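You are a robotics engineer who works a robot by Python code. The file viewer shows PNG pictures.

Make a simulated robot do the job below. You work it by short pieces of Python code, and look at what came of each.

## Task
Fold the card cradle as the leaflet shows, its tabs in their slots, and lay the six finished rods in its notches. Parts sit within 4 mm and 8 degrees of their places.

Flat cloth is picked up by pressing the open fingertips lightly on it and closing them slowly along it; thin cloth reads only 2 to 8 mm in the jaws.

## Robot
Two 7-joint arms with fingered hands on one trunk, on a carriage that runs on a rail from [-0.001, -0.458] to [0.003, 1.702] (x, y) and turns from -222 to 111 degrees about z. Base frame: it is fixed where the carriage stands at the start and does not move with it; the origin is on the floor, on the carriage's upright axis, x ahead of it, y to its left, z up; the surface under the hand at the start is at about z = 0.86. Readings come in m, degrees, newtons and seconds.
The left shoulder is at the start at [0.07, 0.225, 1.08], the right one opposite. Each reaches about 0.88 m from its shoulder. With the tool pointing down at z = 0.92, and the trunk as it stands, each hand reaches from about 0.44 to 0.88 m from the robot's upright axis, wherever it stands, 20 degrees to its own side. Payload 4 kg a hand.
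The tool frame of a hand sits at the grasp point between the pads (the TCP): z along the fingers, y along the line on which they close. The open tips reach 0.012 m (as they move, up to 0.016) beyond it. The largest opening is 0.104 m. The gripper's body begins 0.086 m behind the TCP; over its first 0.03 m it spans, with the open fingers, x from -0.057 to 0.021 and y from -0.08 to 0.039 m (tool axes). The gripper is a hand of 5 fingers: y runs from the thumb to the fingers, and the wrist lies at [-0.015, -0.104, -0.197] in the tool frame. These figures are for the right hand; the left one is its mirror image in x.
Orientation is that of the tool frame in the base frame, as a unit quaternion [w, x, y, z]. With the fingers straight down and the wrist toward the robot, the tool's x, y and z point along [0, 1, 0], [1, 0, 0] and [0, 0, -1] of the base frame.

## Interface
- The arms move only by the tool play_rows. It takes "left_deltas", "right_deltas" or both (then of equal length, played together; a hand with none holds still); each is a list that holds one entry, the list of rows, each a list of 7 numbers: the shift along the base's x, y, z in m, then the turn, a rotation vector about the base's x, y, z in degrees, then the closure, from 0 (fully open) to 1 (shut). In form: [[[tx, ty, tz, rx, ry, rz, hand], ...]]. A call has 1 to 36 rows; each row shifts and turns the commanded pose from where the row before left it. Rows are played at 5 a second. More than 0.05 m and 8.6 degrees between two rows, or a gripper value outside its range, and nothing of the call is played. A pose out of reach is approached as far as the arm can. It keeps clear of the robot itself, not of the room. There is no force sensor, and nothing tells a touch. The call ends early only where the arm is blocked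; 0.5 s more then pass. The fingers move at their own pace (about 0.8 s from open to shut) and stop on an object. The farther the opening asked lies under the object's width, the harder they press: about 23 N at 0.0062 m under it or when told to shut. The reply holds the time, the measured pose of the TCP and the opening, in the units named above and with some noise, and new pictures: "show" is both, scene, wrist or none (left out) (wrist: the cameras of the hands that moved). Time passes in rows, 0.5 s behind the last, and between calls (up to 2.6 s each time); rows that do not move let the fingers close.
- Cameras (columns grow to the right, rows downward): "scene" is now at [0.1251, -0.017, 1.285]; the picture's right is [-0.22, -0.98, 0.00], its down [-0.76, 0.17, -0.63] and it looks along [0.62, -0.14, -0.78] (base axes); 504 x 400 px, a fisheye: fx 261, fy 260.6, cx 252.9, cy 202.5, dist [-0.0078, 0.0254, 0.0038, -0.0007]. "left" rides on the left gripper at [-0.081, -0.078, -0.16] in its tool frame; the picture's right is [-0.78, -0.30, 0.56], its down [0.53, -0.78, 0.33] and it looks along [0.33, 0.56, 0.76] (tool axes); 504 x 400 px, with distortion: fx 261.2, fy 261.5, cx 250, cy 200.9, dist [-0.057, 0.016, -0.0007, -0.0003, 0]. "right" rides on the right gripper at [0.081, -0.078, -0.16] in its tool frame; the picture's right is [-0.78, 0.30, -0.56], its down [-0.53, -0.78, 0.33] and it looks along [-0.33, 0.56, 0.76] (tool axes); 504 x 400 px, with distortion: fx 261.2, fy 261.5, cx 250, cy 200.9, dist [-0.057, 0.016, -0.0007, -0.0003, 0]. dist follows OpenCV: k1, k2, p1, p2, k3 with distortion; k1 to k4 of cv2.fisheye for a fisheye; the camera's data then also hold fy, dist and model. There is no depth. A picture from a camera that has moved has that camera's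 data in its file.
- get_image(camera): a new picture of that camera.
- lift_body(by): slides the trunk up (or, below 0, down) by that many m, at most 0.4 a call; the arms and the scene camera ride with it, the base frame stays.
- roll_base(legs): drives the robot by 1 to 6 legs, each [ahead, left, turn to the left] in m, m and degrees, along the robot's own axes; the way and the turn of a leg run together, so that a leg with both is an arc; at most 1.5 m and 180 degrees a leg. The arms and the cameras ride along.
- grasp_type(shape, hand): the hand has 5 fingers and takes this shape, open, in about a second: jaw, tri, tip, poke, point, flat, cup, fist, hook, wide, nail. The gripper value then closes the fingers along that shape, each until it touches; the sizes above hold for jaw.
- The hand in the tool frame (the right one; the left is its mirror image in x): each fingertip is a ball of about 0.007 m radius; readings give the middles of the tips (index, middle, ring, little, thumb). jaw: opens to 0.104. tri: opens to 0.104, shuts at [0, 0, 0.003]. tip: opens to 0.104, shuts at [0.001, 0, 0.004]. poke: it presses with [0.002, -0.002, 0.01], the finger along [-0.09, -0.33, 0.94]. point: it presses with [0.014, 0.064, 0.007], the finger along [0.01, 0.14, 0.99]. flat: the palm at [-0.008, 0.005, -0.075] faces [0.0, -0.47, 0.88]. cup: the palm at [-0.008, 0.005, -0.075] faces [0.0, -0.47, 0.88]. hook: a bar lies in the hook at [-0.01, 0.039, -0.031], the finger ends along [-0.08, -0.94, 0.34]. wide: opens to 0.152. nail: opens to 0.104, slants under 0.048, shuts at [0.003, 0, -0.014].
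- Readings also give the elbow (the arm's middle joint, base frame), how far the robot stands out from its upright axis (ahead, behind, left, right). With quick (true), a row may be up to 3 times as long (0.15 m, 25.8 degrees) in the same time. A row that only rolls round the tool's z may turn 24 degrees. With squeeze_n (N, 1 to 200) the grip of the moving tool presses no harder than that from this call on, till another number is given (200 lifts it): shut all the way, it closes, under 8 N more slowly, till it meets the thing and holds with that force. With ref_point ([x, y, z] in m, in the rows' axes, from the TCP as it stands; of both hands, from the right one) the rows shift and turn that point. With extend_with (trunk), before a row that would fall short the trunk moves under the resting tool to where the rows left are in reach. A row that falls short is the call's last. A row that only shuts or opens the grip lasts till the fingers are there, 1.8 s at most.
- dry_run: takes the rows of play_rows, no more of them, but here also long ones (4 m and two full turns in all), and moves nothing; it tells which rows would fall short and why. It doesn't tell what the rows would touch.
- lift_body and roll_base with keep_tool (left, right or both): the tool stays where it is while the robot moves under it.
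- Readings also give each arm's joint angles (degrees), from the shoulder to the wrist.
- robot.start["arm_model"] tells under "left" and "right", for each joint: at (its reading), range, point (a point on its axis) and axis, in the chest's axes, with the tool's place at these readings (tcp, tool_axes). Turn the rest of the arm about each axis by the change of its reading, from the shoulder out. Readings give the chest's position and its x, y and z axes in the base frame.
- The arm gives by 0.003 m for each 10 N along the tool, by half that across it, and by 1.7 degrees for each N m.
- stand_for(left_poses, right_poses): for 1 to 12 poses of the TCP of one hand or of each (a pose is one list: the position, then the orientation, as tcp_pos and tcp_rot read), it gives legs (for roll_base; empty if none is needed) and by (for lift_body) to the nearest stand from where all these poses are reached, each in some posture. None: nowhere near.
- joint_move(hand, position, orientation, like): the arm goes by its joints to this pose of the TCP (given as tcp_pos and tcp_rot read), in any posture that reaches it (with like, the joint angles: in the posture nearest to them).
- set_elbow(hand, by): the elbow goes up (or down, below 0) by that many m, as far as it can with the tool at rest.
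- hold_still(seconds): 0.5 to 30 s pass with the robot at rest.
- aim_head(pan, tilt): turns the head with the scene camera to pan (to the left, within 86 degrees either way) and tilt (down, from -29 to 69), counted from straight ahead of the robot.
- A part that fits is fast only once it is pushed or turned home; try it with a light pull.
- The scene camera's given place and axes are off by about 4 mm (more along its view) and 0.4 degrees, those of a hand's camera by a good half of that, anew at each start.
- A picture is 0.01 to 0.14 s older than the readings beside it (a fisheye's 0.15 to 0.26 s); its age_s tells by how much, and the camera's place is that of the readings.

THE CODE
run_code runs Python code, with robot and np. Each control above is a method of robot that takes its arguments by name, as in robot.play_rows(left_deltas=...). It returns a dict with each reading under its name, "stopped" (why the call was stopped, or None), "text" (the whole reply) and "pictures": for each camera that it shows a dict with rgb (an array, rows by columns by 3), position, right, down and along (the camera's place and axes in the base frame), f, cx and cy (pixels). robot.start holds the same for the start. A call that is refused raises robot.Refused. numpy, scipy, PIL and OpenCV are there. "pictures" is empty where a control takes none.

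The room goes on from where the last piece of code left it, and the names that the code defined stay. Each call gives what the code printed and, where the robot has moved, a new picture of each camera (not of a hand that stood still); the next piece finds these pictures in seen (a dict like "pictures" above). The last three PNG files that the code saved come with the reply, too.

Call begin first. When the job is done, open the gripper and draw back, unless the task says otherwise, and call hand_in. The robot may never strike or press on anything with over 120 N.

Request:
begin()

```text
The code runs in /workdir/runs/start0.
time_s: 0.0
left_tcp_pos: [0.4868, 0.0443, 1.0827]
left_tcp_rot: [0.0, 0.707, 0.707, -0.001]
left_gripper_width: 0.1034
left_shape: jaw
left_fingertips: [[-0.0059, 0.0575, 0.0029], [0.0112, 0.0585, 0.0036], [0.0278, 0.0595, 0.0], [0.0424, 0.0571, -0.0189], [0.0001, -0.0587, 0.0022]]
left_joint angles: [95.5, 22.6, -59.0, 111.4, 67.2, -115.2, 75.7]
left_elbow: [0.3869, 0.3414, 1.1212]
right_tcp_pos: [0.4599, -0.3349, 1.0809]
right_tcp_rot: [0.0, 0.707, 0.707, 0.0]
right_gripper_width: 0.1035
right_shape: jaw
right_fingertips: [[0.0055, 0.0581, 0.003], [-0.0117, 0.0583, 0.0043], [-0.0282, 0.0591, -0.0001], [-0.0427, 0.0566, -0.0191], [0.0001, -0.0588, 0.0015]]
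right_joint angles: [72.2, 65.3, -26.9, 119.0, -103.0, 108.8, -140.2]
right_elbow: [0.2172, -0.5314, 1.0516]
trunk travel left (down, up): [-0.575, 0.365]
robot x, y, heading: [-0.0042, -0.0018, -0.2]
stands out: [0.563, 0.228, 1.922, 0.678]
chest position: [0.0006, 0.0005, 1.0806]
chest axes: [[1.0, 0.0, 0.0], [0.0, 1.0, 0.0], [0.0, 0.0, 1.0]]
head pan, tilt: [-12.8, 50.9]
at 0 s; pictures: scene, right, left
```

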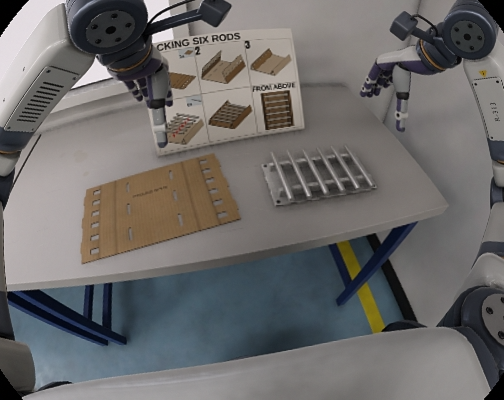

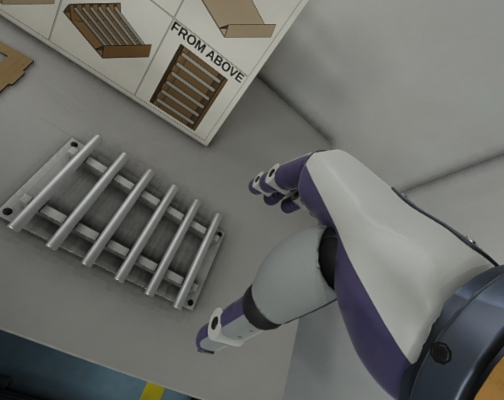

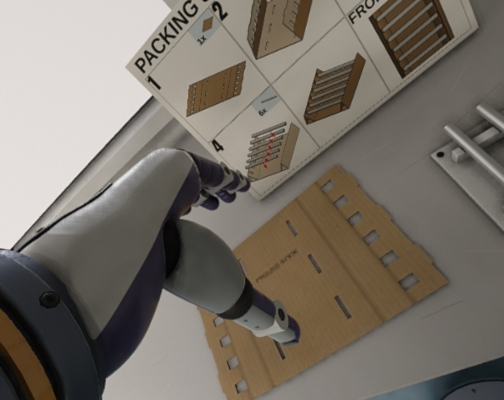

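```python
from PIL import Image
import cv2, os, json
print(robot.start.keys())
for k,v in robot.start['pictures'].items():
    print(k,{a:b for a,b in v.items() if a!='rgb'})
print(robot.start['arm_model'])
def up(img,name,box=None,s=3):
    im=Image.fromarray(img)
    if box: im=im.crop(box)
    im=im.resize((int(im.width*s),int(im.height*s)),Image.LANCZOS)
    im.save(name)
P=robot.start['pictures']
up(P['scene']['rgb'],'a.png',(70,20,390,280),4)
up(P['left']['rgb'],'b.png',None,2.5)
up(P['right']['rgb'],'c.png',None,2.5)
```

```text
dict_keys(['stopped', 'text', 'time_s', 'left_tcp_pos', 'left_tcp_rot', 'left_gripper_width', 'left_shape', 'left_fingertips', 'left_joint angles', 'left_elbow', 'right_tcp_pos', 'right_tcp_rot', 'right_gripper_width', 'right_shape', 'right_fingertips', 'right_joint angles', 'right_elbow', 'trunk travel left (down, up)', 'robot x, y, heading', 'stands out', 'chest position', 'chest axes', 'head pan, tilt', 'pictures', 'arm_model'])
scene {'position': array([ 0.1251, -0.017 ,  1.285 ]), 'right': array([-0.221 , -0.9753,  0.    ]), 'down': array([-0.7565,  0.1714, -0.6311]), 'along': array([ 0.6155, -0.1395, -0.7757]), 'f': 261.0, 'cx': 252.9, 'cy': 202.5, 'fy': 260.6, 'dist': array([-0.0078,  0.0254,  0.0038, -0.0007]), 'model': 'fisheye', 'age_s': 0.189}
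right {'position': array([ 0.3827, -0.2543,  1.2391]), 'right': array([ 0.2959, -0.7765,  0.5564]), 'down': array([-0.7774, -0.5342, -0.3321]), 'along': array([ 0.5551, -0.3342, -0.7617]), 'f': 261.2, 'cx': 250.0, 'cy': 200.9, 'fy': 261.5, 'dist': array([-0.057 ,  0.016 , -0.0007, -0.0003,  0.    ]), 'model': 'radial', 'age_s': 0.133}
left {'position': array([ 0.408 , -0.0355,  1.2403]), 'right': array([-0.296 , -0.777 , -0.5555]), 'down': array([-0.778 ,  0.5335, -0.3317]), 'along': array([ 0.5541,  0.334 , -0.7625]), 'f': 261.2, 'cx': 250.0, 'cy': 200.9, 'fy': 261.5, 'dist': array([-0.057 ,  0.016 , -0.0007, -0.0003,  0.    ]), 'model': 'radial', 'age_s': 0.127}
{'left': {'at': [95.51, 22.56, -59.0, 111.39, 67.17, -115.17, 75.7], 'range': [[-66.0, 170.0], [-23.0, 147.0], [-147.0, 147.0], [2.0, 144.0], [-164.0, 164.0], [-115.0, 115.0], [-172.0, 172.0]], 'point': [[0.07, 0.155, 0.0], [0.07, 0.225, 0.0], [0.1637, 0.2641, 0.0091], [0.3881, 0.3396, 0.041], [0.3994, 0.2511, 0.0952], [0.3827, 0.0603, 0.1985], [0.4158, 0.0603, 0.1545]], 'axis': [[0.0, -1.0, 0.0], [-0.096, 0.0, 0.9954], [-0.9192, -0.3836, -0.0887], [0.279, -0.4756, -0.8342], [0.0766, 0.877, -0.4744], [-0.774, -0.2476, -0.5828], [-0.6014, -0.0003, 0.7989]], 'slides': [False, False, False, False, False, False, False], 'tcp': [0.4871, 0.0454, 0.0012], 'tool_axes': [[-0.0007, 1.0, -0.0002], [1.0, 0.0007, -0.0005], [-0.0005, -0.0002, -1.0]]}, 'right': {'at': [72.2, 65.25, -26.92, 119.02, -102.98, 108.76, -140.18], 'range': [[-66.0, 170.0], [-23.0, 147.0], [-147.0, 147.0], [2.0, 144.0], [-164.0, 164.0], [-115.0, 115.0], [-172.0, 172.0]], 'point': [[0.07, -0.155, 0.0], [0.07, -0.225, 0.0], [0.1106, -0.3176, -0.0131], [0.2188, -0.53, -0.029], [0.2719, -0.482, 0.0469], [0.3561, -0.35, 0.198], [0.3892, -0.35, 0.1541]], 'axis':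 [[0.0, -1.0, 0.0], [-0.3056, 0.0, -0.9521], [0.3986, -0.9082, -0.1279], [-0.6326, -0.3732, 0.6786], [0.3874, 0.6063, 0.6945], [-0.5114, 0.7681, -0.3853], [0.6018, 0.0, -0.7986]], 'slides': [False, False, False, False, False, False, False], 'tcp': [0.4606, -0.335, 0.0007], 'tool_axes': [[0.0001, 1.0, 0.0001], [1.0, -0.0001, 0.0], [0.0, 0.0001, -1.0]]}}
at 0 s; pictures: a.png, b.png, c.png
```

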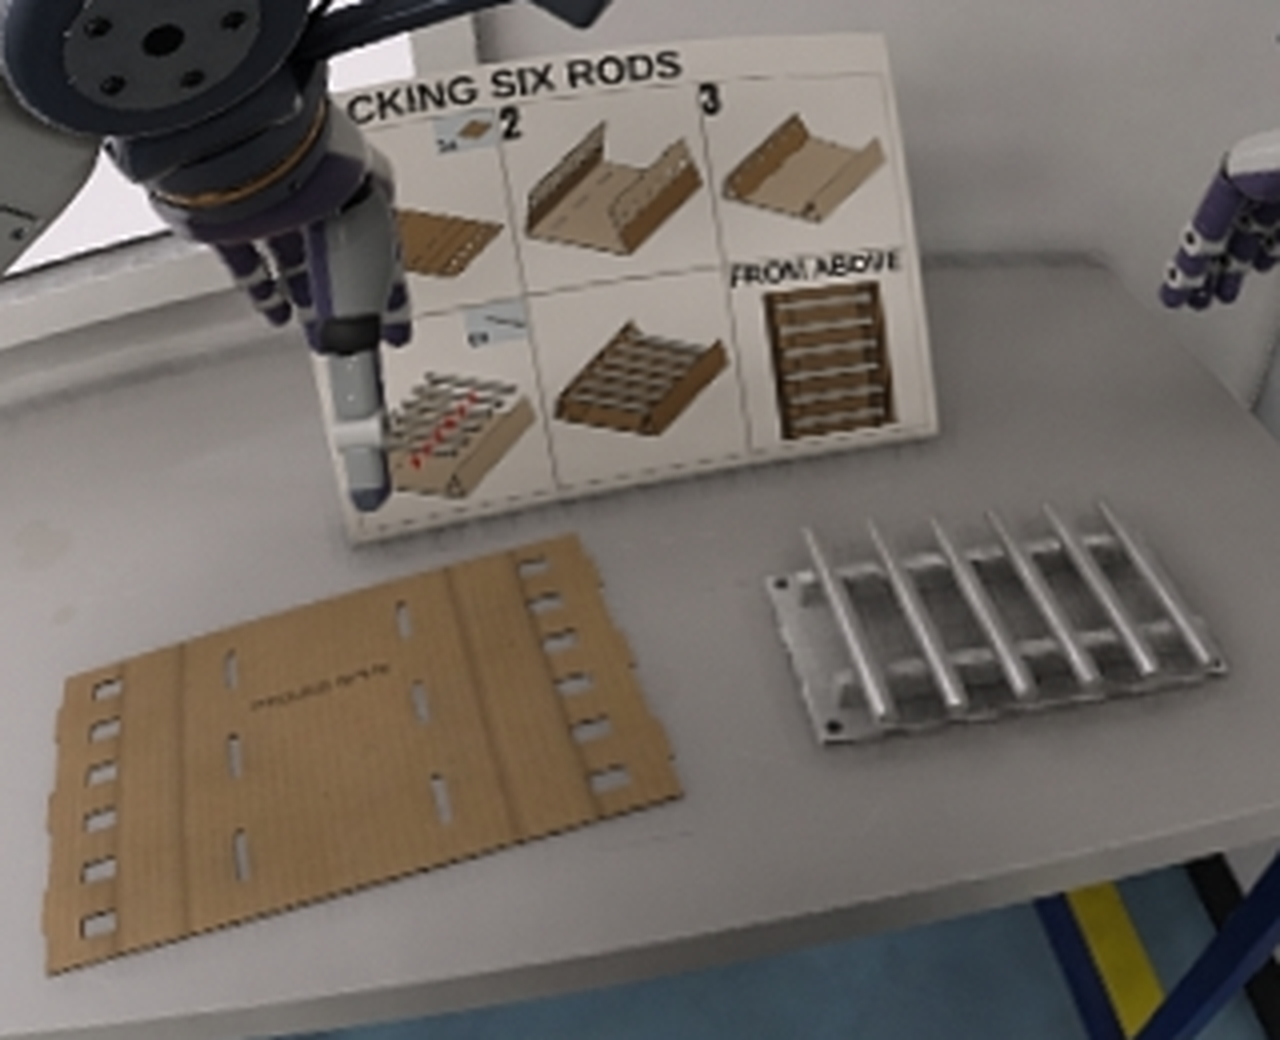

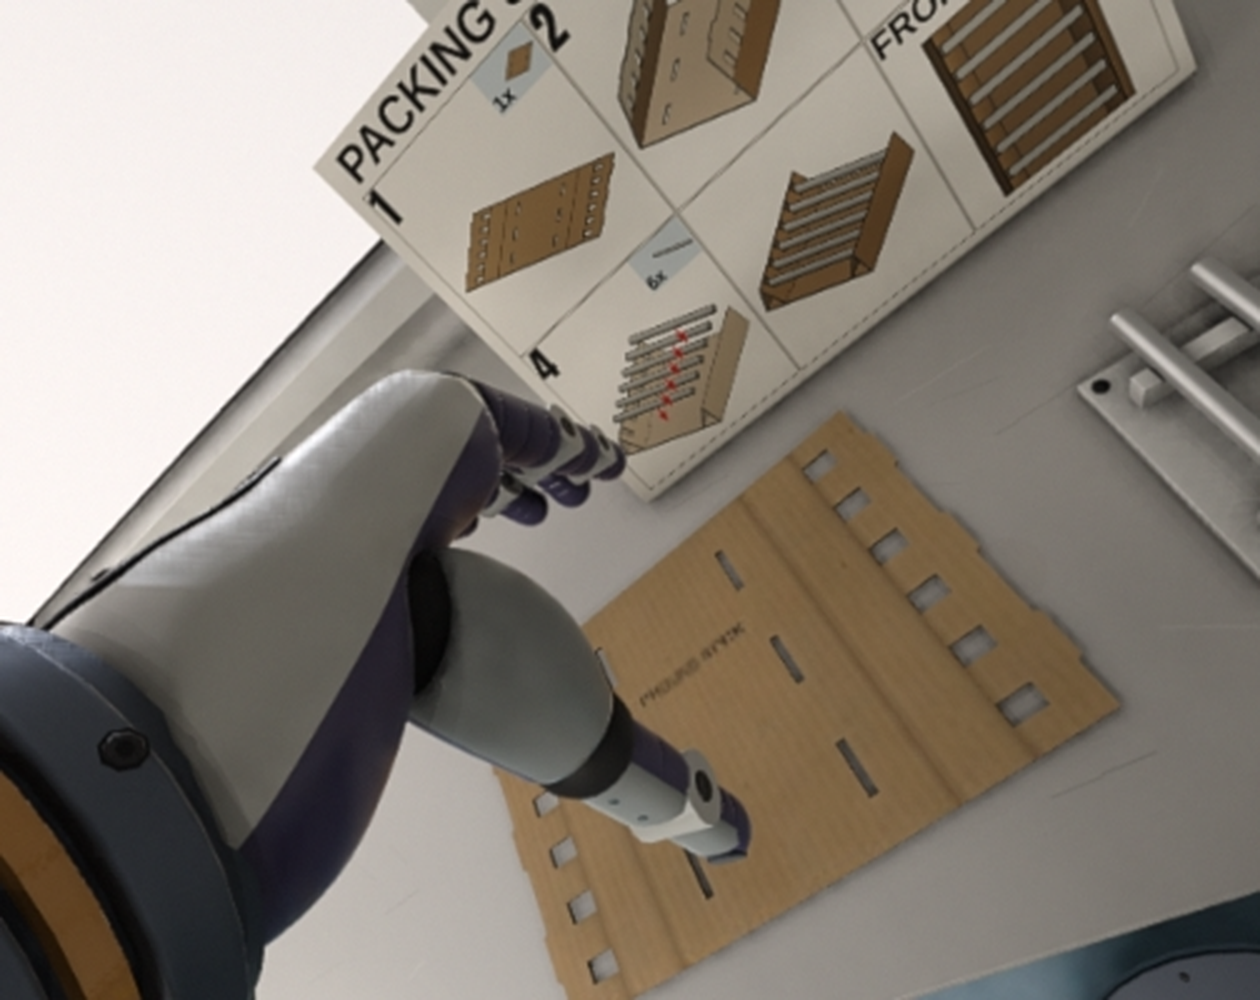

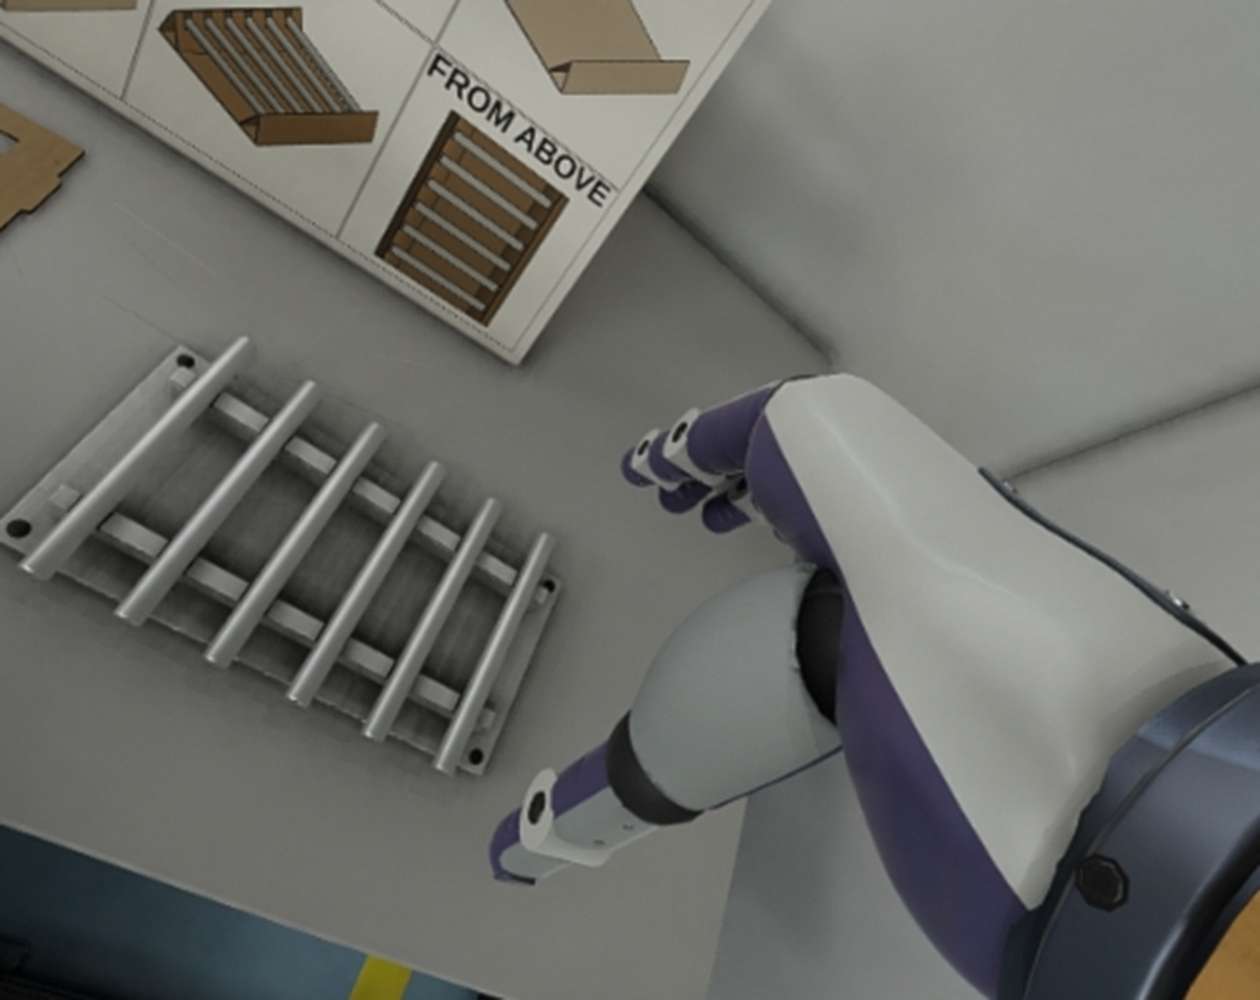

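```python
from scipy.spatial.transform import Rotation as Rot
from PIL import ImageDraw
np.set_printoptions(precision=4,suppress=True,linewidth=150)
def camR(c): return np.array([c['right'],c['down'],c['along']],float)
def Kof(c): return np.array([[c['f'],0,c['cx']],[0,c['fy'],c['cy']],[0,0,1.]])
def proj(c,P):
    P=np.asarray(P,float); sh=P.shape[:-1]
    X=(P.reshape(-1,3)-c['position'])@camR(c).T
    d=np.asarray(c['dist'],float)
    if c['model']=='fisheye':
        r=np.hypot(X[:,0],X[:,1])+1e-12; th=np.arctan2(r,X[:,2])
        td=th*(1+d[0]*th**2+d[1]*th**4+d[2]*th**6+d[3]*th**8)
        x=X[:,0]/r*td; y=X[:,1]/r*td
    else:
        z=np.maximum(X[:,2],1e-6); a=X[:,0]/z; b=X[:,1]/z; r2=a*a+b*b
        k=1+d[0]*r2+d[1]*r2*r2+d[4]*r2**3
        x=a*k+2*d[2]*a*b+d[3]*(r2+2*a*a); y=b*k+d[2]*(r2+2*b*b)+2*d[3]*a*b
    return np.stack([x*c['f']+c['cx'],y*c['fy']+c['cy']],-1).reshape(sh+(2,))
def ray(c,uv):
    uv=np.asarray(uv,float).reshape(-1,1,2)
    if c['model']=='fisheye': n=cv2.fisheye.undistortPoints(uv,Kof(c),np.asarray(c['dist'],float))
    else: n=cv2.undistortPointsIter(uv,Kof(c),np.asarray(c['dist'],float),None,None,(3,50,1e-9)) if hasattr(cv2,'undistortPointsIter') else cv2.undistortPoints(uv,Kof(c),np.asarray(c['dist'],float))
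    n=n.reshape(-1,2); v=np.c_[n,np.ones(len(n))]@camR(c)
    return v/np.linalg.norm(v,axis=1,keepdims=True)
def onz(c,uv,z):
    v=ray(c,uv); t=(z-c['position'][2])/v[:,2]
    return c['position']+v*t[:,None]
def tri(obs):
    A=np.zeros((3,3));b=np.zeros(3)
    for c,uv in obs:
        v=ray(c,uv)[0]; M=np.eye(3)-np.outer(v,v); A+=M; b+=M@c['position']
    p=np.linalg.solve(A,b)
    return p,[np.round(proj(c,p)-np.array(uv),1) for c,uv in obs]
def ortho(c,x0,x1,y0,y1,z,res=0.0004,grid=0.02,name=None):
    xs=np.arange(x1,x0,-res); ys=np.arange(y1,y0,-res)
    X,Y=np.meshgrid(xs,ys,indexing='ij')
    uv=proj(c,np.stack([X,Y,np.full_like(X,z)],-1)).astype(np.float32)
    im=Image.fromarray(cv2.remap(c['rgb'],uv[...,0],uv[...,1],cv2.INTER_CUBIC))
    if grid:
        d=ImageDraw.Draw(im,'RGBA')
        for x in np.arange(np.ceil(x0/grid)*grid,x1,grid):
            r=(x1-x)/res; d.line([(0,r),(im.width,r)],fill=(0,255,255,70)); d.text((2,r),'%.2f'%x,fill=(255,255,0,255))
        for y in np.arange(np.ceil(y0/grid)*grid,y1,grid):
            r=(y1-y)/res; d.line([(r,0),(r,im.height)],fill=(0,255,255,70)); d.text((r,2),'%.2f'%y,fill=(255,255,0,255))
    if name: im.save(name)
    return im
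ortho(P['scene'],0.28,0.62,-0.32,0.27,0.86,name='a.png')
ortho(P['left'],0.28,0.62,-0.15,0.27,0.86,name='b.png')
ortho(P['right'],0.28,0.62,-0.35,0.05,0.86,name='c.png')
print(tri([(P['scene'],(70+577/4,20+535/4)),(P['left'],(842/2.5,411/2.5)),(P['right'],(84/2.5,152/2.5))]))
print(tri([(P['scene'],(70+577/4,20+535/4)),(P['left'],(842/2.5,411/2.5))]))
print(tri([(P['scene'],(70+683/4,20+797/4)),(P['left'],(1121/2.5,707/2.5)),(P['right'],(84/2.5,152/2.5))]))
print(tri([(P['scene'],(70+683/4,20+797/4)),(P['left'],(1121/2.5,707/2.5))]))
```

```text
(array([ 0.6403, -0.0333,  0.8647]), [array([-0.2, -1.6]), array([-0.7,  2.1]), array([1.5, 2.5])])
(array([ 0.6532, -0.0348,  0.8486]), [array([ 0.5, -0. ]), array([-0.6,  0.4])])
(array([ 0.4591, -0.0736,  0.943 ]), [array([  2., -42.]), array([-10.2, -41.6]), array([-121.7,   70.8])])
(array([ 0.4283, -0.0633,  0.8562]), [array([ 1.3, -0.3]), array([-2.4,  1. ])])
at 0 s; pictures: a.png, b.png, c.png
```

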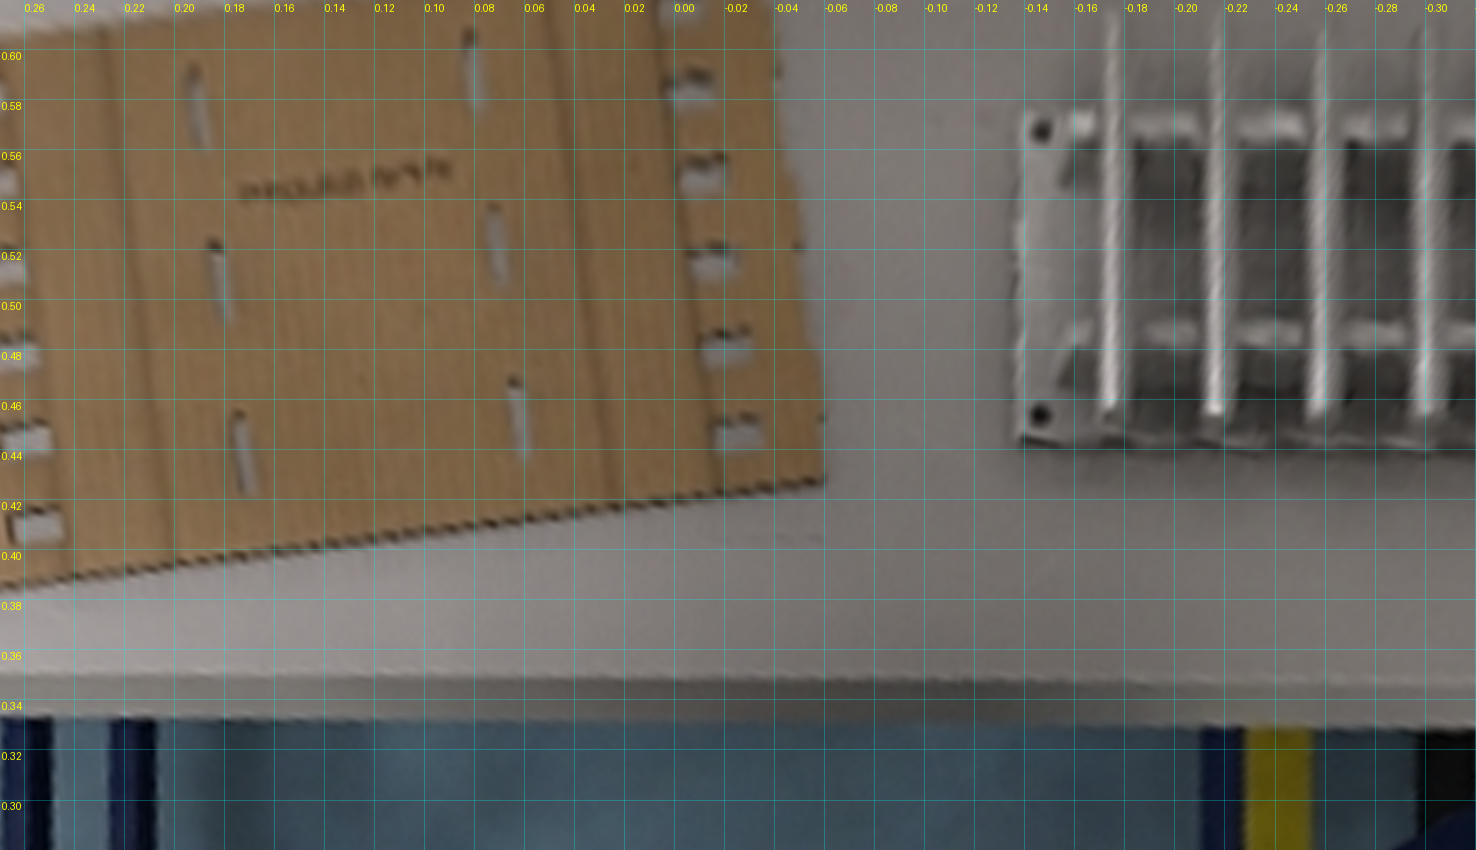

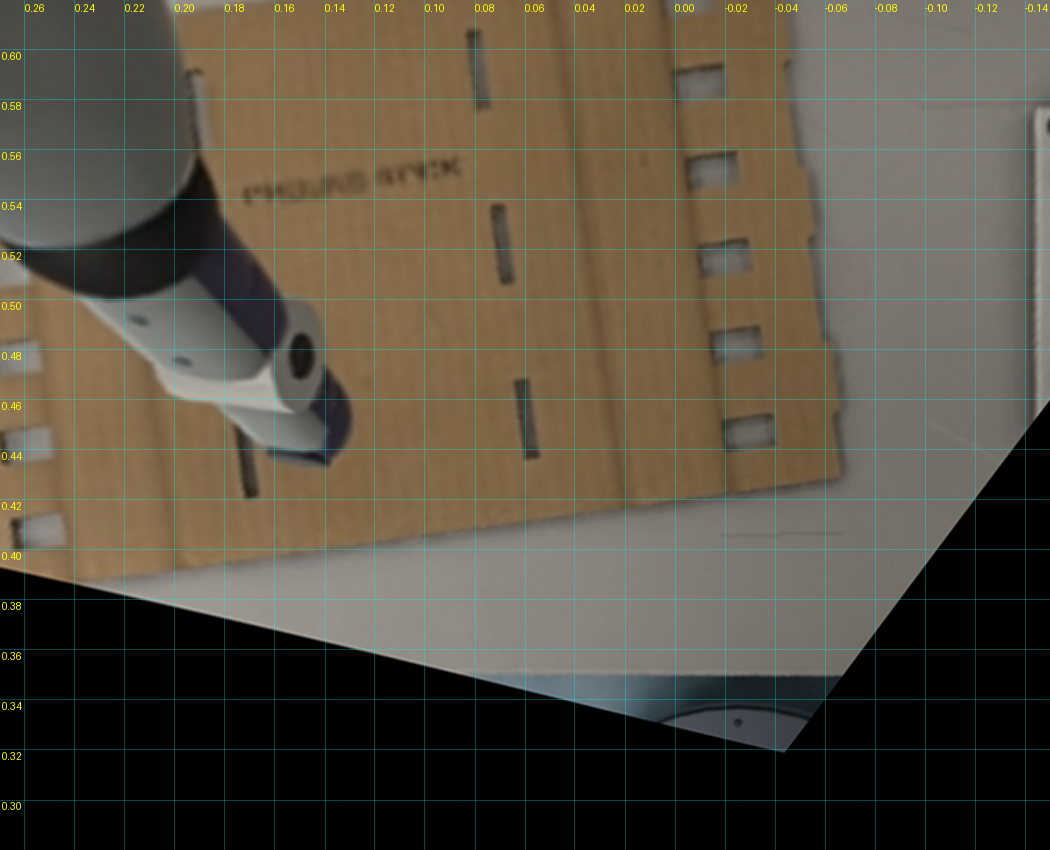

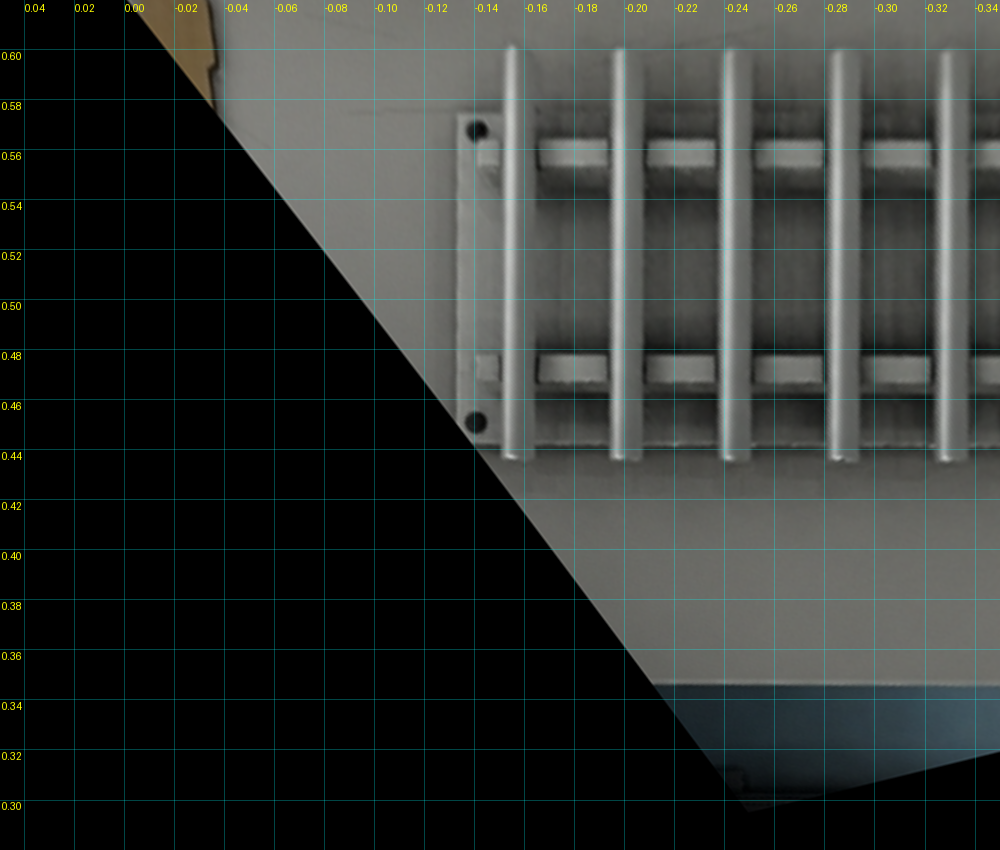

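```python
S,L,R_=P['scene'],P['left'],P['right']
sc=lambda u,v:(70+u/4,20+v/4)
bl=tri([(S,sc(353,545)),(L,(650/2.5,501/2.5))]);print(bl)
br=tri([(S,sc(940,436)),(L,(1196/2.5,68/2.5)),(R_,(519/2.5,364/2.5))]);print(br)
print(onz(S,[sc(353,545),sc(940,436)],0.86))
t=tri([(S,sc(523,298)),(L,(679/2.5,213/2.5))]);print(t)
t=tri([(S,sc(722,268)),(L,(867/2.5,43/2.5)),(R_,(437/2.5,45/2.5))]);print(t)
t=tri([(S,sc(510,122)),(L,(546/2.5,26/2.5))]);print(t)
print(robot.start['text'])
```

```text
(array([0.6766, 0.1149, 0.8544]), [array([0.3, 0.1]), array([-0.5,  0.1])])
(array([ 0.7036, -0.3026,  0.8615]), [array([-0.1, -2.1]), array([-2. ,  4.1]), array([0.5, 2.1])])
[[ 0.67    0.1142  0.86  ]
 [ 0.6954 -0.2999  0.86  ]]
(array([ 0.7745, -0.0218,  0.9644]), [array([0.3, 0. ]), array([-0.5,  0.3])])
(array([ 0.7551, -0.1538,  0.9845]), [array([ 0.2, -2.1]), array([-1.2,  2.4]), array([-0.7,  3.5])])
(array([ 0.8727, -0.0252,  1.0625]), [array([-0.8, -0.3]), array([ 1.5, -0.4])])
time_s: 0.0
left_tcp_pos: [0.4868, 0.0443, 1.0827]
left_tcp_rot: [0.0, 0.707, 0.707, -0.001]
left_gripper_width: 0.1034
left_shape: jaw
left_fingertips: [[-0.0059, 0.0575, 0.0029], [0.0112, 0.0585, 0.0036], [0.0278, 0.0595, 0.0], [0.0424, 0.0571, -0.0189], [0.0001, -0.0587, 0.0022]]
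left_joint angles: [95.5, 22.6, -59.0, 111.4, 67.2, -115.2, 75.7]
left_elbow: [0.3869, 0.3414, 1.1212]
right_tcp_pos: [0.4599, -0.3349, 1.0809]
right_tcp_rot: [0.0, 0.707, 0.707, 0.0]
right_gripper_width: 0.1035
right_shape: jaw
right_fingertips: [[0.0055, 0.0581, 0.003], [-0.0117, 0.0583, 0.0043], [-0.0282, 0.0591, -0.0001], [-0.0427, 0.0566, -0.0191], [0.0001, -0.0588, 0.0015]]
right_joint angles: [72.2, 65.3, -26.9, 119.0, -103.0, 108.8, -140.2]
right_elbow: [0.2172, -0.5314, 1.0516]
trunk travel left (down, up): [-0.575, 0.365]
robot x, y, heading: [-0.0042, -0.0018, -0.2]
stands out: [0.563, 0.228, 1.922, 0.678]
chest position: [0.0006, 0.0005, 1.0806]
chest axes: [[1.0, 0.0, 0.0], [0.0, 1.0, 0.0], [0.0, 0.0, 1.0]]
head pan, tilt: [-12.8, 50.9]
at 0 s; pictures: none, as the robot has not moved
```

```python
ST={'r':robot.start}
def q2R(q): return Rot.from_quat([q[1],q[2],q[3],q[0]])
def R2q(R):
    q=R.as_quat(); return [q[3],q[0],q[1],q[2]]
CMD={}
def sync(h=None,r=None):
    r=r or ST['r']
    for k in ([h] if h else ['left','right']):
        g=CMD[k]['g'] if k in CMD else 0.0
        CMD[k]={'p':np.array(r[k+'_tcp_pos'],float),'R':q2R(r[k+'_tcp_rot']),'g':g}
sync()
R0=Rot.from_matrix(np.array([[0,1,0],[1,0,0],[0,0,-1.]]).T)
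def rz(a): return Rot.from_euler('z',a,degrees=True)
def rx(a): return Rot.from_euler('x',a,degrees=True)
def ry(a): return Rot.from_euler('y',a,degrees=True)
def seg(p0,Ra,g0,p1,Rb,g1,step=0.03,astep=7,n=None):
    dp=np.array(p1)-p0; rv=(Rb*Ra.inv()).as_rotvec(degrees=True)
    if n is None: n=max(1,int(np.ceil(max(np.linalg.norm(dp)/step,np.linalg.norm(rv)/astep)-1e-9)))
    return [list(dp/n)+list(rv/n)+[float(g0+(g1-g0)*(i+1)/n)] for i in range(n)]
def mkrows(h,wps,step=0.03,astep=7):
    c=CMD[h]; p,R,g=c['p'].copy(),c['R'],c['g']; rows=[]
    for w in wps:
        p1=p if w[0] is None else np.array(w[0],float)
        R1=R if (len(w)<2 or w[1] is None) else w[1]
        g1=g if (len(w)<3 or w[2] is None) else w[2]
        rows+=seg(p,R,g,p1,R1,g1,step,astep,w[3] if len(w)>3 else None); p,R,g=p1,R1,g1
    return rows
def rep(r,hs=('left','right')):
    for h in hs:
        p=np.array(r[h+'_tcp_pos']);e=(q2R(r[h+'_tcp_rot'])*CMD[h]['R'].inv()).as_rotvec(degrees=True)
        print(h,'p',p,'err_mm',np.round((p-CMD[h]['p'])*1000,1),'rot',np.round(e,1),'w',r[h+'_gripper_width'],'J',r[h+'_joint angles'],'elb',r[h+'_elbow'])
    if r['stopped']: print('STOPPED',r['stopped'])
def play(left=None,right=None,step=0.03,astep=7,quiet=False,**kw):
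    rows={}
    if left is not None: rows['left']=mkrows('left',left,step,astep)
    if right is not None: rows['right']=mkrows('right',right,step,astep)
    n=max(len(v) for v in rows.values())
    for h,v in rows.items(): v+= [[0,0,0,0,0,0,v[-1][6]]]*(n-len(v))
    for i in range(0,n,36):
        a={h+'_deltas':[[list(map(float,x)) for x in v[i:i+36]]] for h,v in rows.items()}
        r=robot.play_rows(**a,**kw); ST['r']=r
        for h,v in rows.items():
            for x in v[i:i+36]:
                CMD[h]['p']=CMD[h]['p']+np.array(x[:3]); CMD[h]['R']=Rot.from_rotvec(x[3:6],degrees=True)*CMD[h]['R']; CMD[h]['g']=x[6]
        if r['stopped']:
            rep(r,list(rows)); print(r['text'][:600]); 
            for h in rows: sync(h)
            raise RuntimeError('stopped')
    if not quiet: rep(r,list(rows))
    return r
def dry(left=None,right=None,step=0.1,astep=20):
    rows={}
    if left is not None: rows['left']=mkrows('left',left,step,astep)
    if right is not None: rows['right']=mkrows('right',right,step,astep)
    n=max(len(v) for v in rows.values())
    for h,v in rows.items(): v+= [[0,0,0,0,0,0,v[-1][6]]]*(n-len(v))
    r=robot.dry_run(**{h+'_deltas':[[list(map(float,x)) for x in v]] for h,v in rows.items()})
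    return r
r=dry(left=[((0.66,-0.02,1.06),R0*rx(0))]);print(r)
r=dry(right=[((0.66,-0.22,1.06),R0)]);print(r['text'])
```

```text
{'stopped': None, 'text': 'every row is in reach\nleft fingertips at the last pose, as now bent (base frame): [[0.718, -0.025, 1.056], [0.719, -0.008, 1.055], [0.72, 0.009, 1.059], [0.717, 0.024, 1.078], [0.601, -0.019, 1.057]]', 'every row is in reach': '', 'left fingertips at the last pose, as now bent (base frame)': [[0.718, -0.025, 1.056], [0.719, -0.008, 1.055], [0.72, 0.009, 1.059], [0.717, 0.024, 1.078], [0.601, -0.019, 1.057]], 'pictures': {}}
every row is in reach
right fingertips at the last pose, as now bent (base frame): [[0.719, -0.214, 1.057], [0.72, -0.231, 1.056], [0.72, -0.248, 1.06], [0.718, -0.263, 1.079], [0.602, -0.22, 1.058]]
at 0 s; pictures: scene
```

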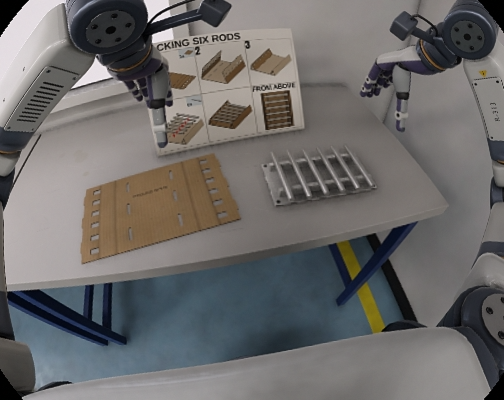

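```python
r=play(left=[((0.70,-0.02,1.07),R0,0.0)],show='wrist')
im=r['pictures']['left']; up(im['rgb'],'a.png',None,3)
```

```text
left p [ 0.6983 -0.0181  1.0703] err_mm [-1.7  1.9  0.3] rot [-0.   0.3 -0.1] w 0.1036 J [102.4, 3.7, -75.2, 55.7, 62.7, -86.5, 49.6] elb [0.4033, 0.2284, 1.1583]
at 2 s; pictures: scene, left, a.png
```

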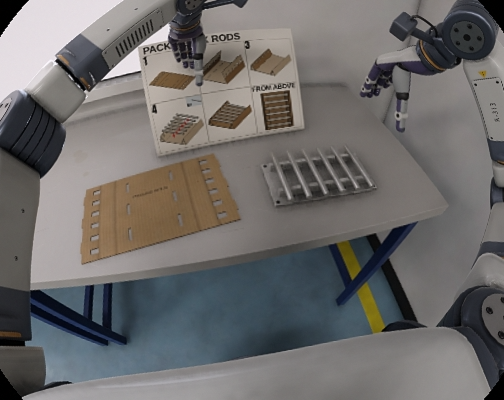

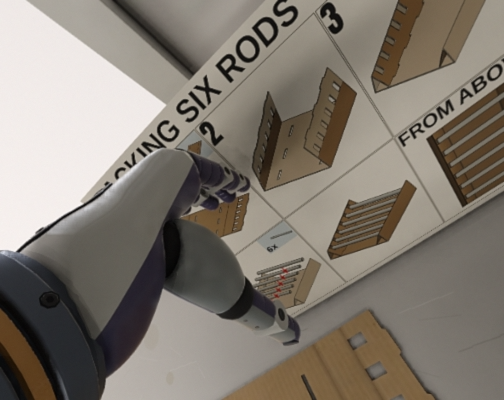

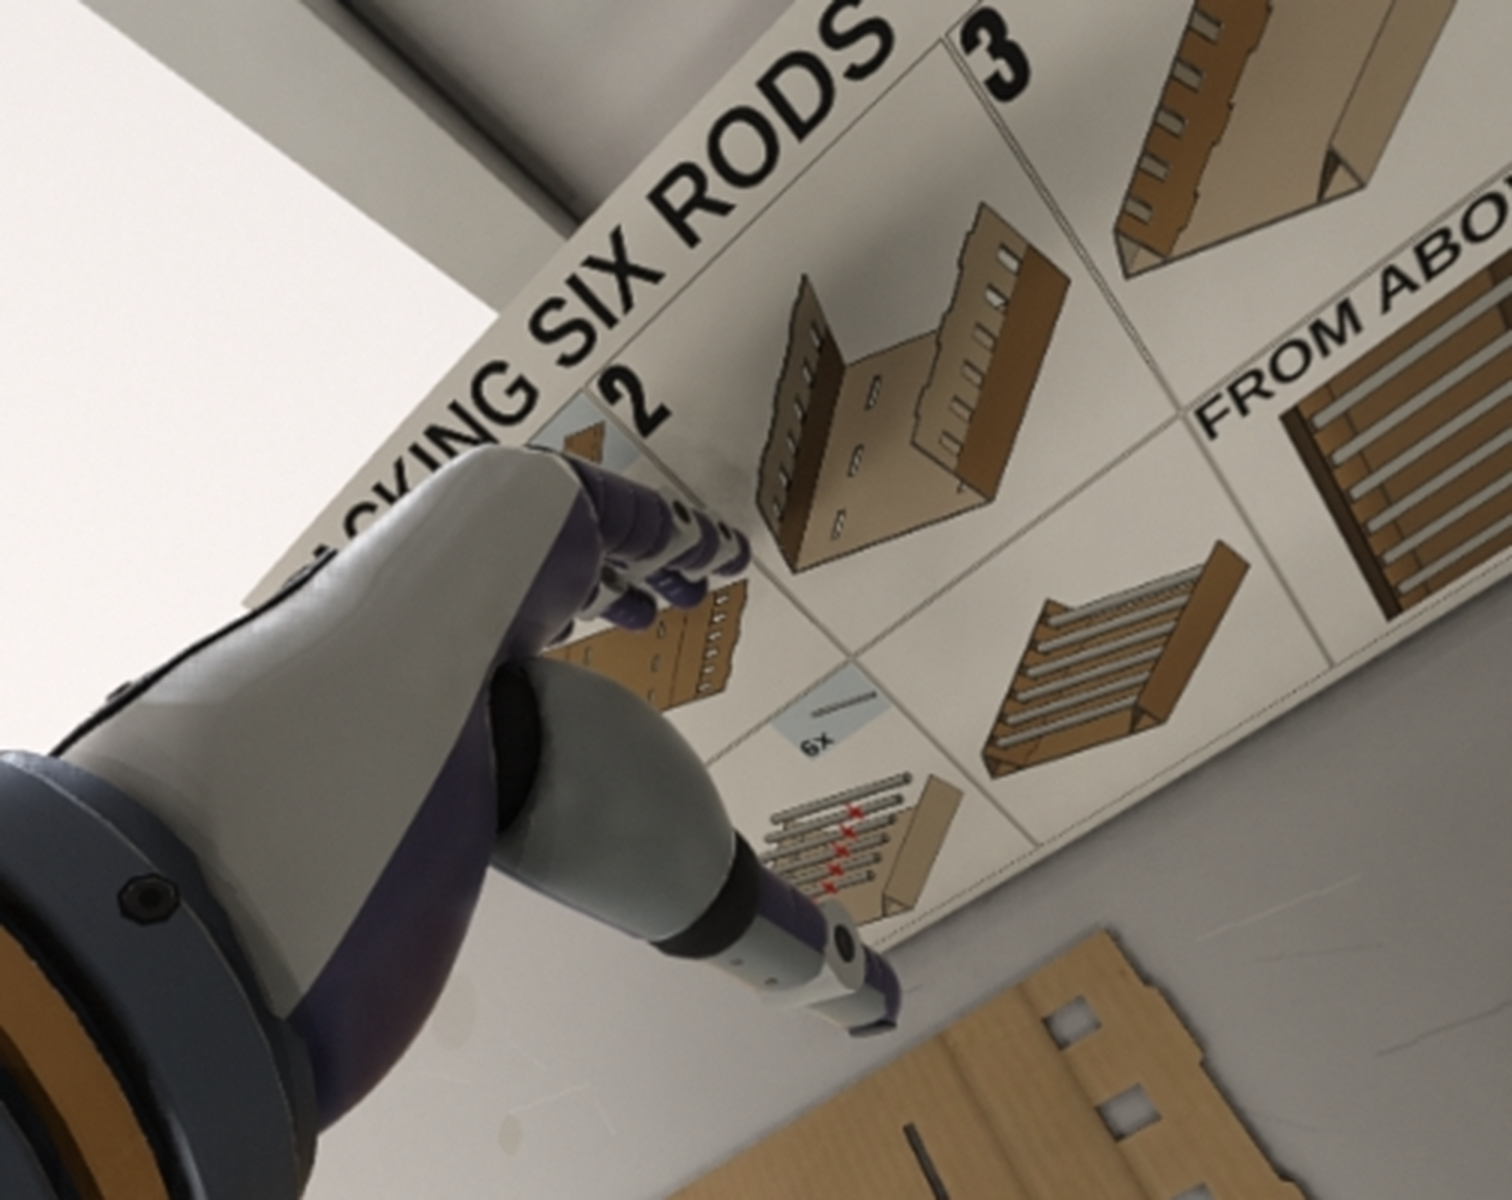

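```python
imL1=im
r=play(left=[((0.70,-0.10,1.07),R0*rz(15),0.0)],show='wrist')
imL2=r['pictures']['left']
def plane(c,o,u,v,W,H,res,name=None):
    a=np.arange(0,W,res);b=np.arange(H,0,-res)
    A,B=np.meshgrid(a,b)
    uv=proj(c,np.array(o)+A[...,None]*np.array(u)+B[...,None]*np.array(v)).astype(np.float32)
    im=Image.fromarray(cv2.remap(c['rgb'],uv[...,0],uv[...,1],cv2.INTER_CUBIC))
    if name: im.save(name)
    return im
u=np.array([0.025,-0.415,0]);u/=np.linalg.norm(u)
v=np.array([0.69,0.04,0.72]);v-=u*(u@v);v/=np.linalg.norm(v)
plane(imL2,(0.676,0.12,0.855),u,v,0.44,0.34,0.0003,'a.png')
plane(imL1,(0.676,0.12,0.855),u,v,0.44,0.34,0.0003,'b.png')
```

```text
left p [ 0.6999 -0.0966  1.068 ] err_mm [-0.1  3.4 -2. ] rot [ 0.1 -0.1  0.3] w 0.1036 J [105.5, -6.4, -80.5, 42.2, 73.4, -76.1, 35.4] elb [0.3914, 0.1687, 1.175]
at 3 s; pictures: scene, left, a.png, b.png
```

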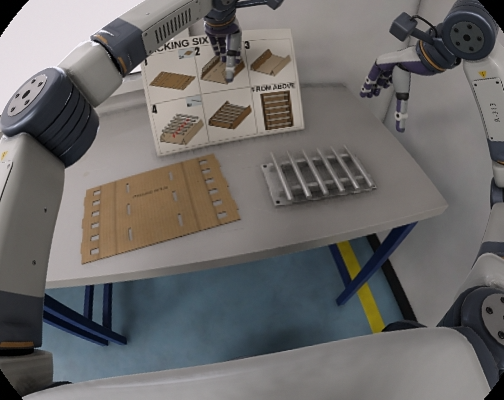

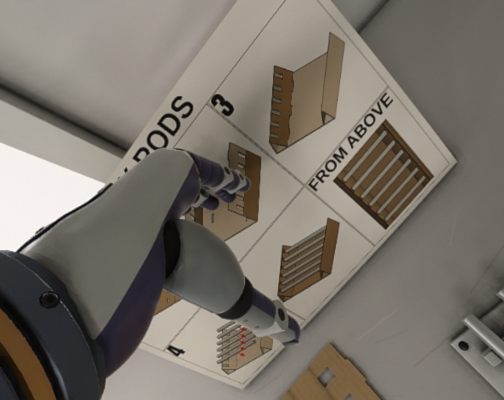

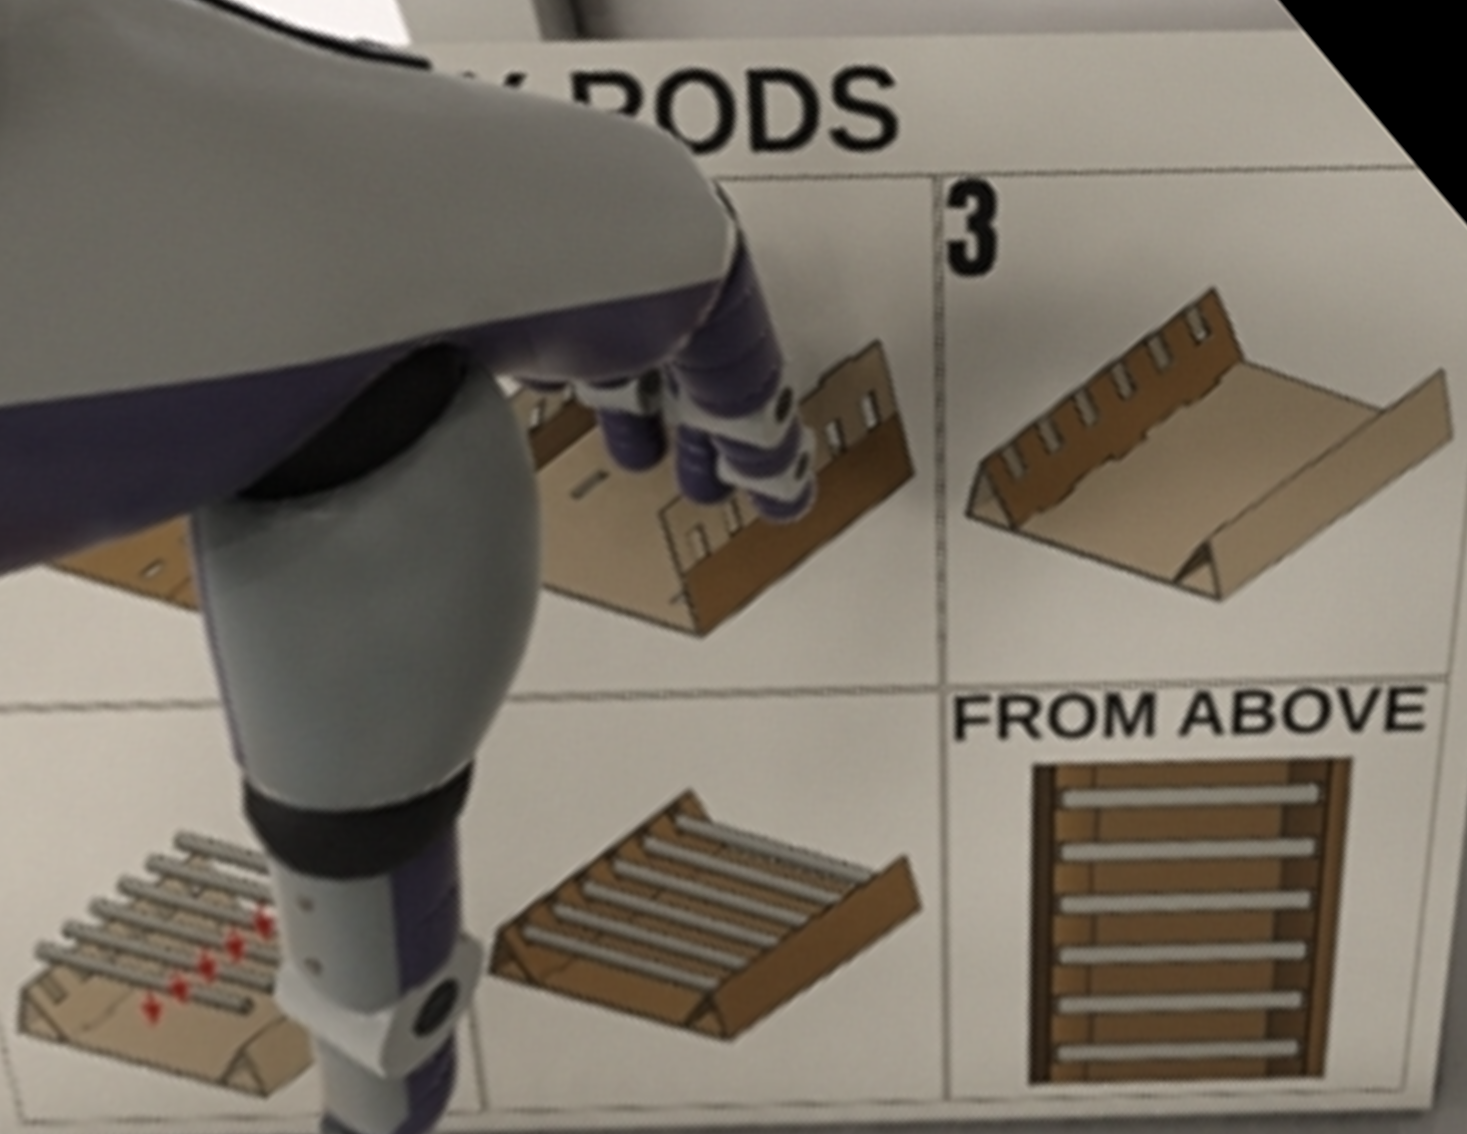

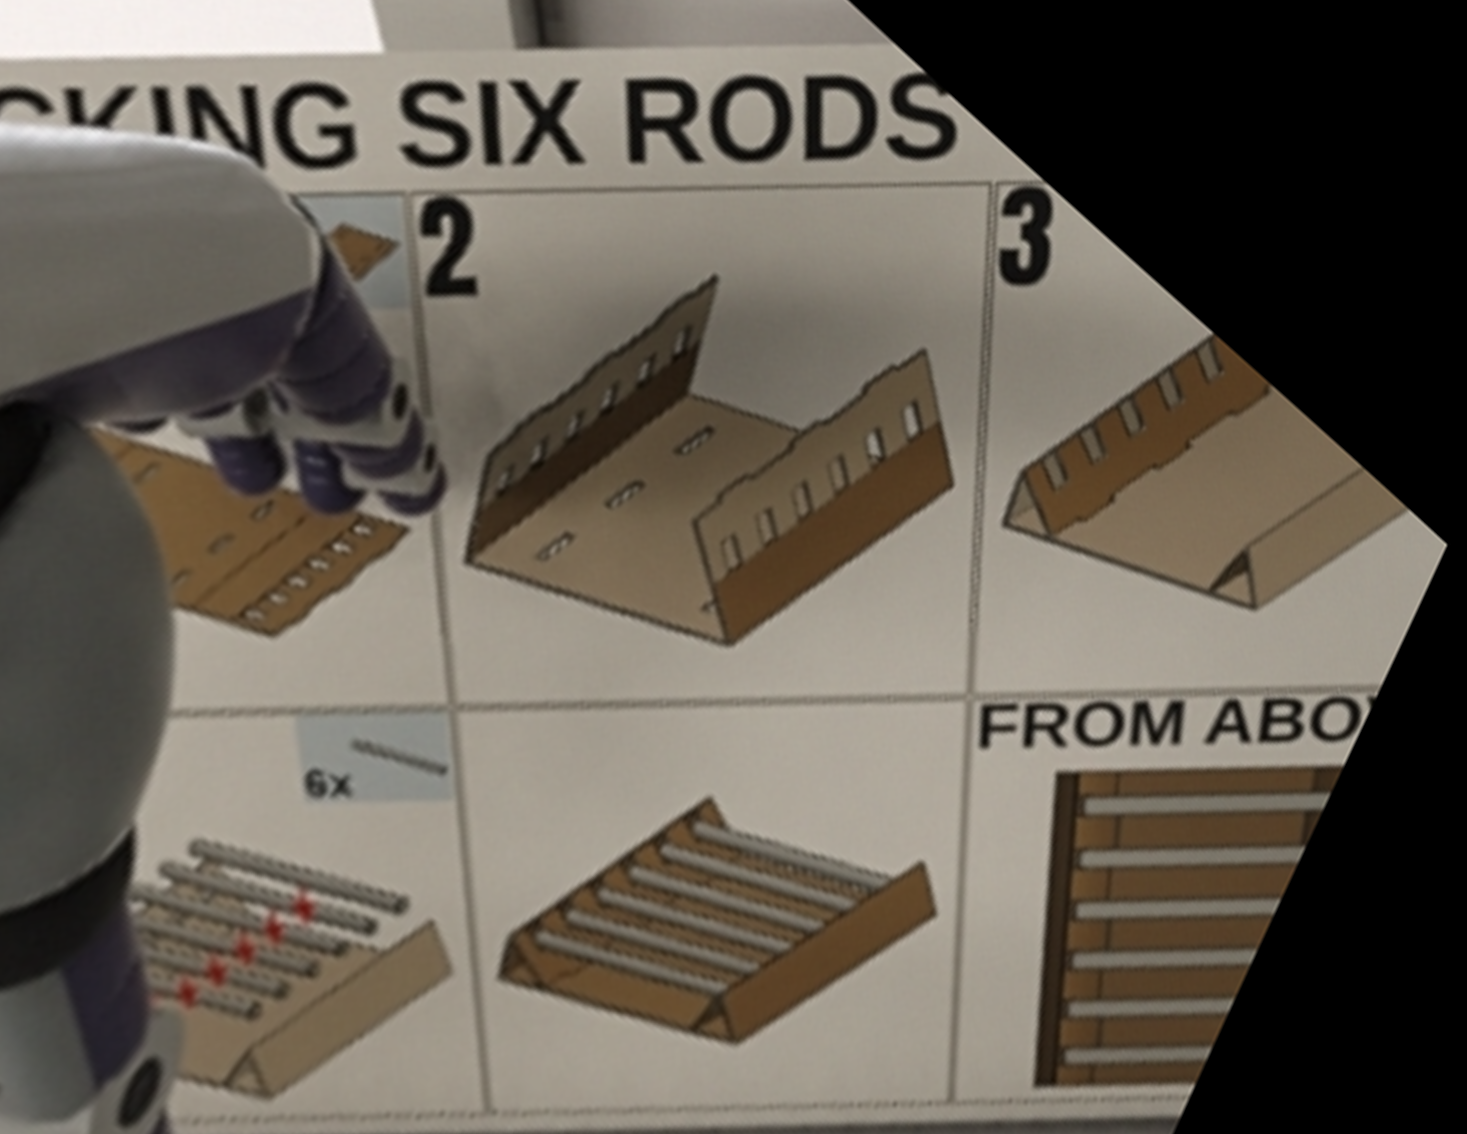

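```python
V={}
r=play(left=[((0.55,0.10,1.05),R0),((0.50,0.12,0.97),R0*rz(0))],show='wrist')
V['a']=robot.get_image(camera='left')['pictures']['left']
r=play(left=[((0.50,0.30,0.97),R0)],show='wrist')
V['b']=robot.get_image(camera='left')['pictures']['left']
up(V['a']['rgb'],'a.png',None,2.5);up(V['b']['rgb'],'b.png',None,2.5)
```

```text
left p [0.4985 0.1213 0.9696] err_mm [-1.5  1.3 -0.4] rot [ 0.1 -0.2 -0. ] w 0.1036 J [102.1, 44.1, -86.7, 123.9, 67.2, -88.2, 79.6] elb [0.3231, 0.4464, 1.1336]
left p [0.5012 0.3006 0.9662] err_mm [ 1.2  0.6 -3.8] rot [-0.1 -0.1 -0. ] w 0.1036 J [98.9, 73.9, -84.1, 123.4, 71.6, -76.7, 51.3] elb [0.1821, 0.5466, 1.0977]
at 8 s; pictures: scene, left, a.png, b.png
```

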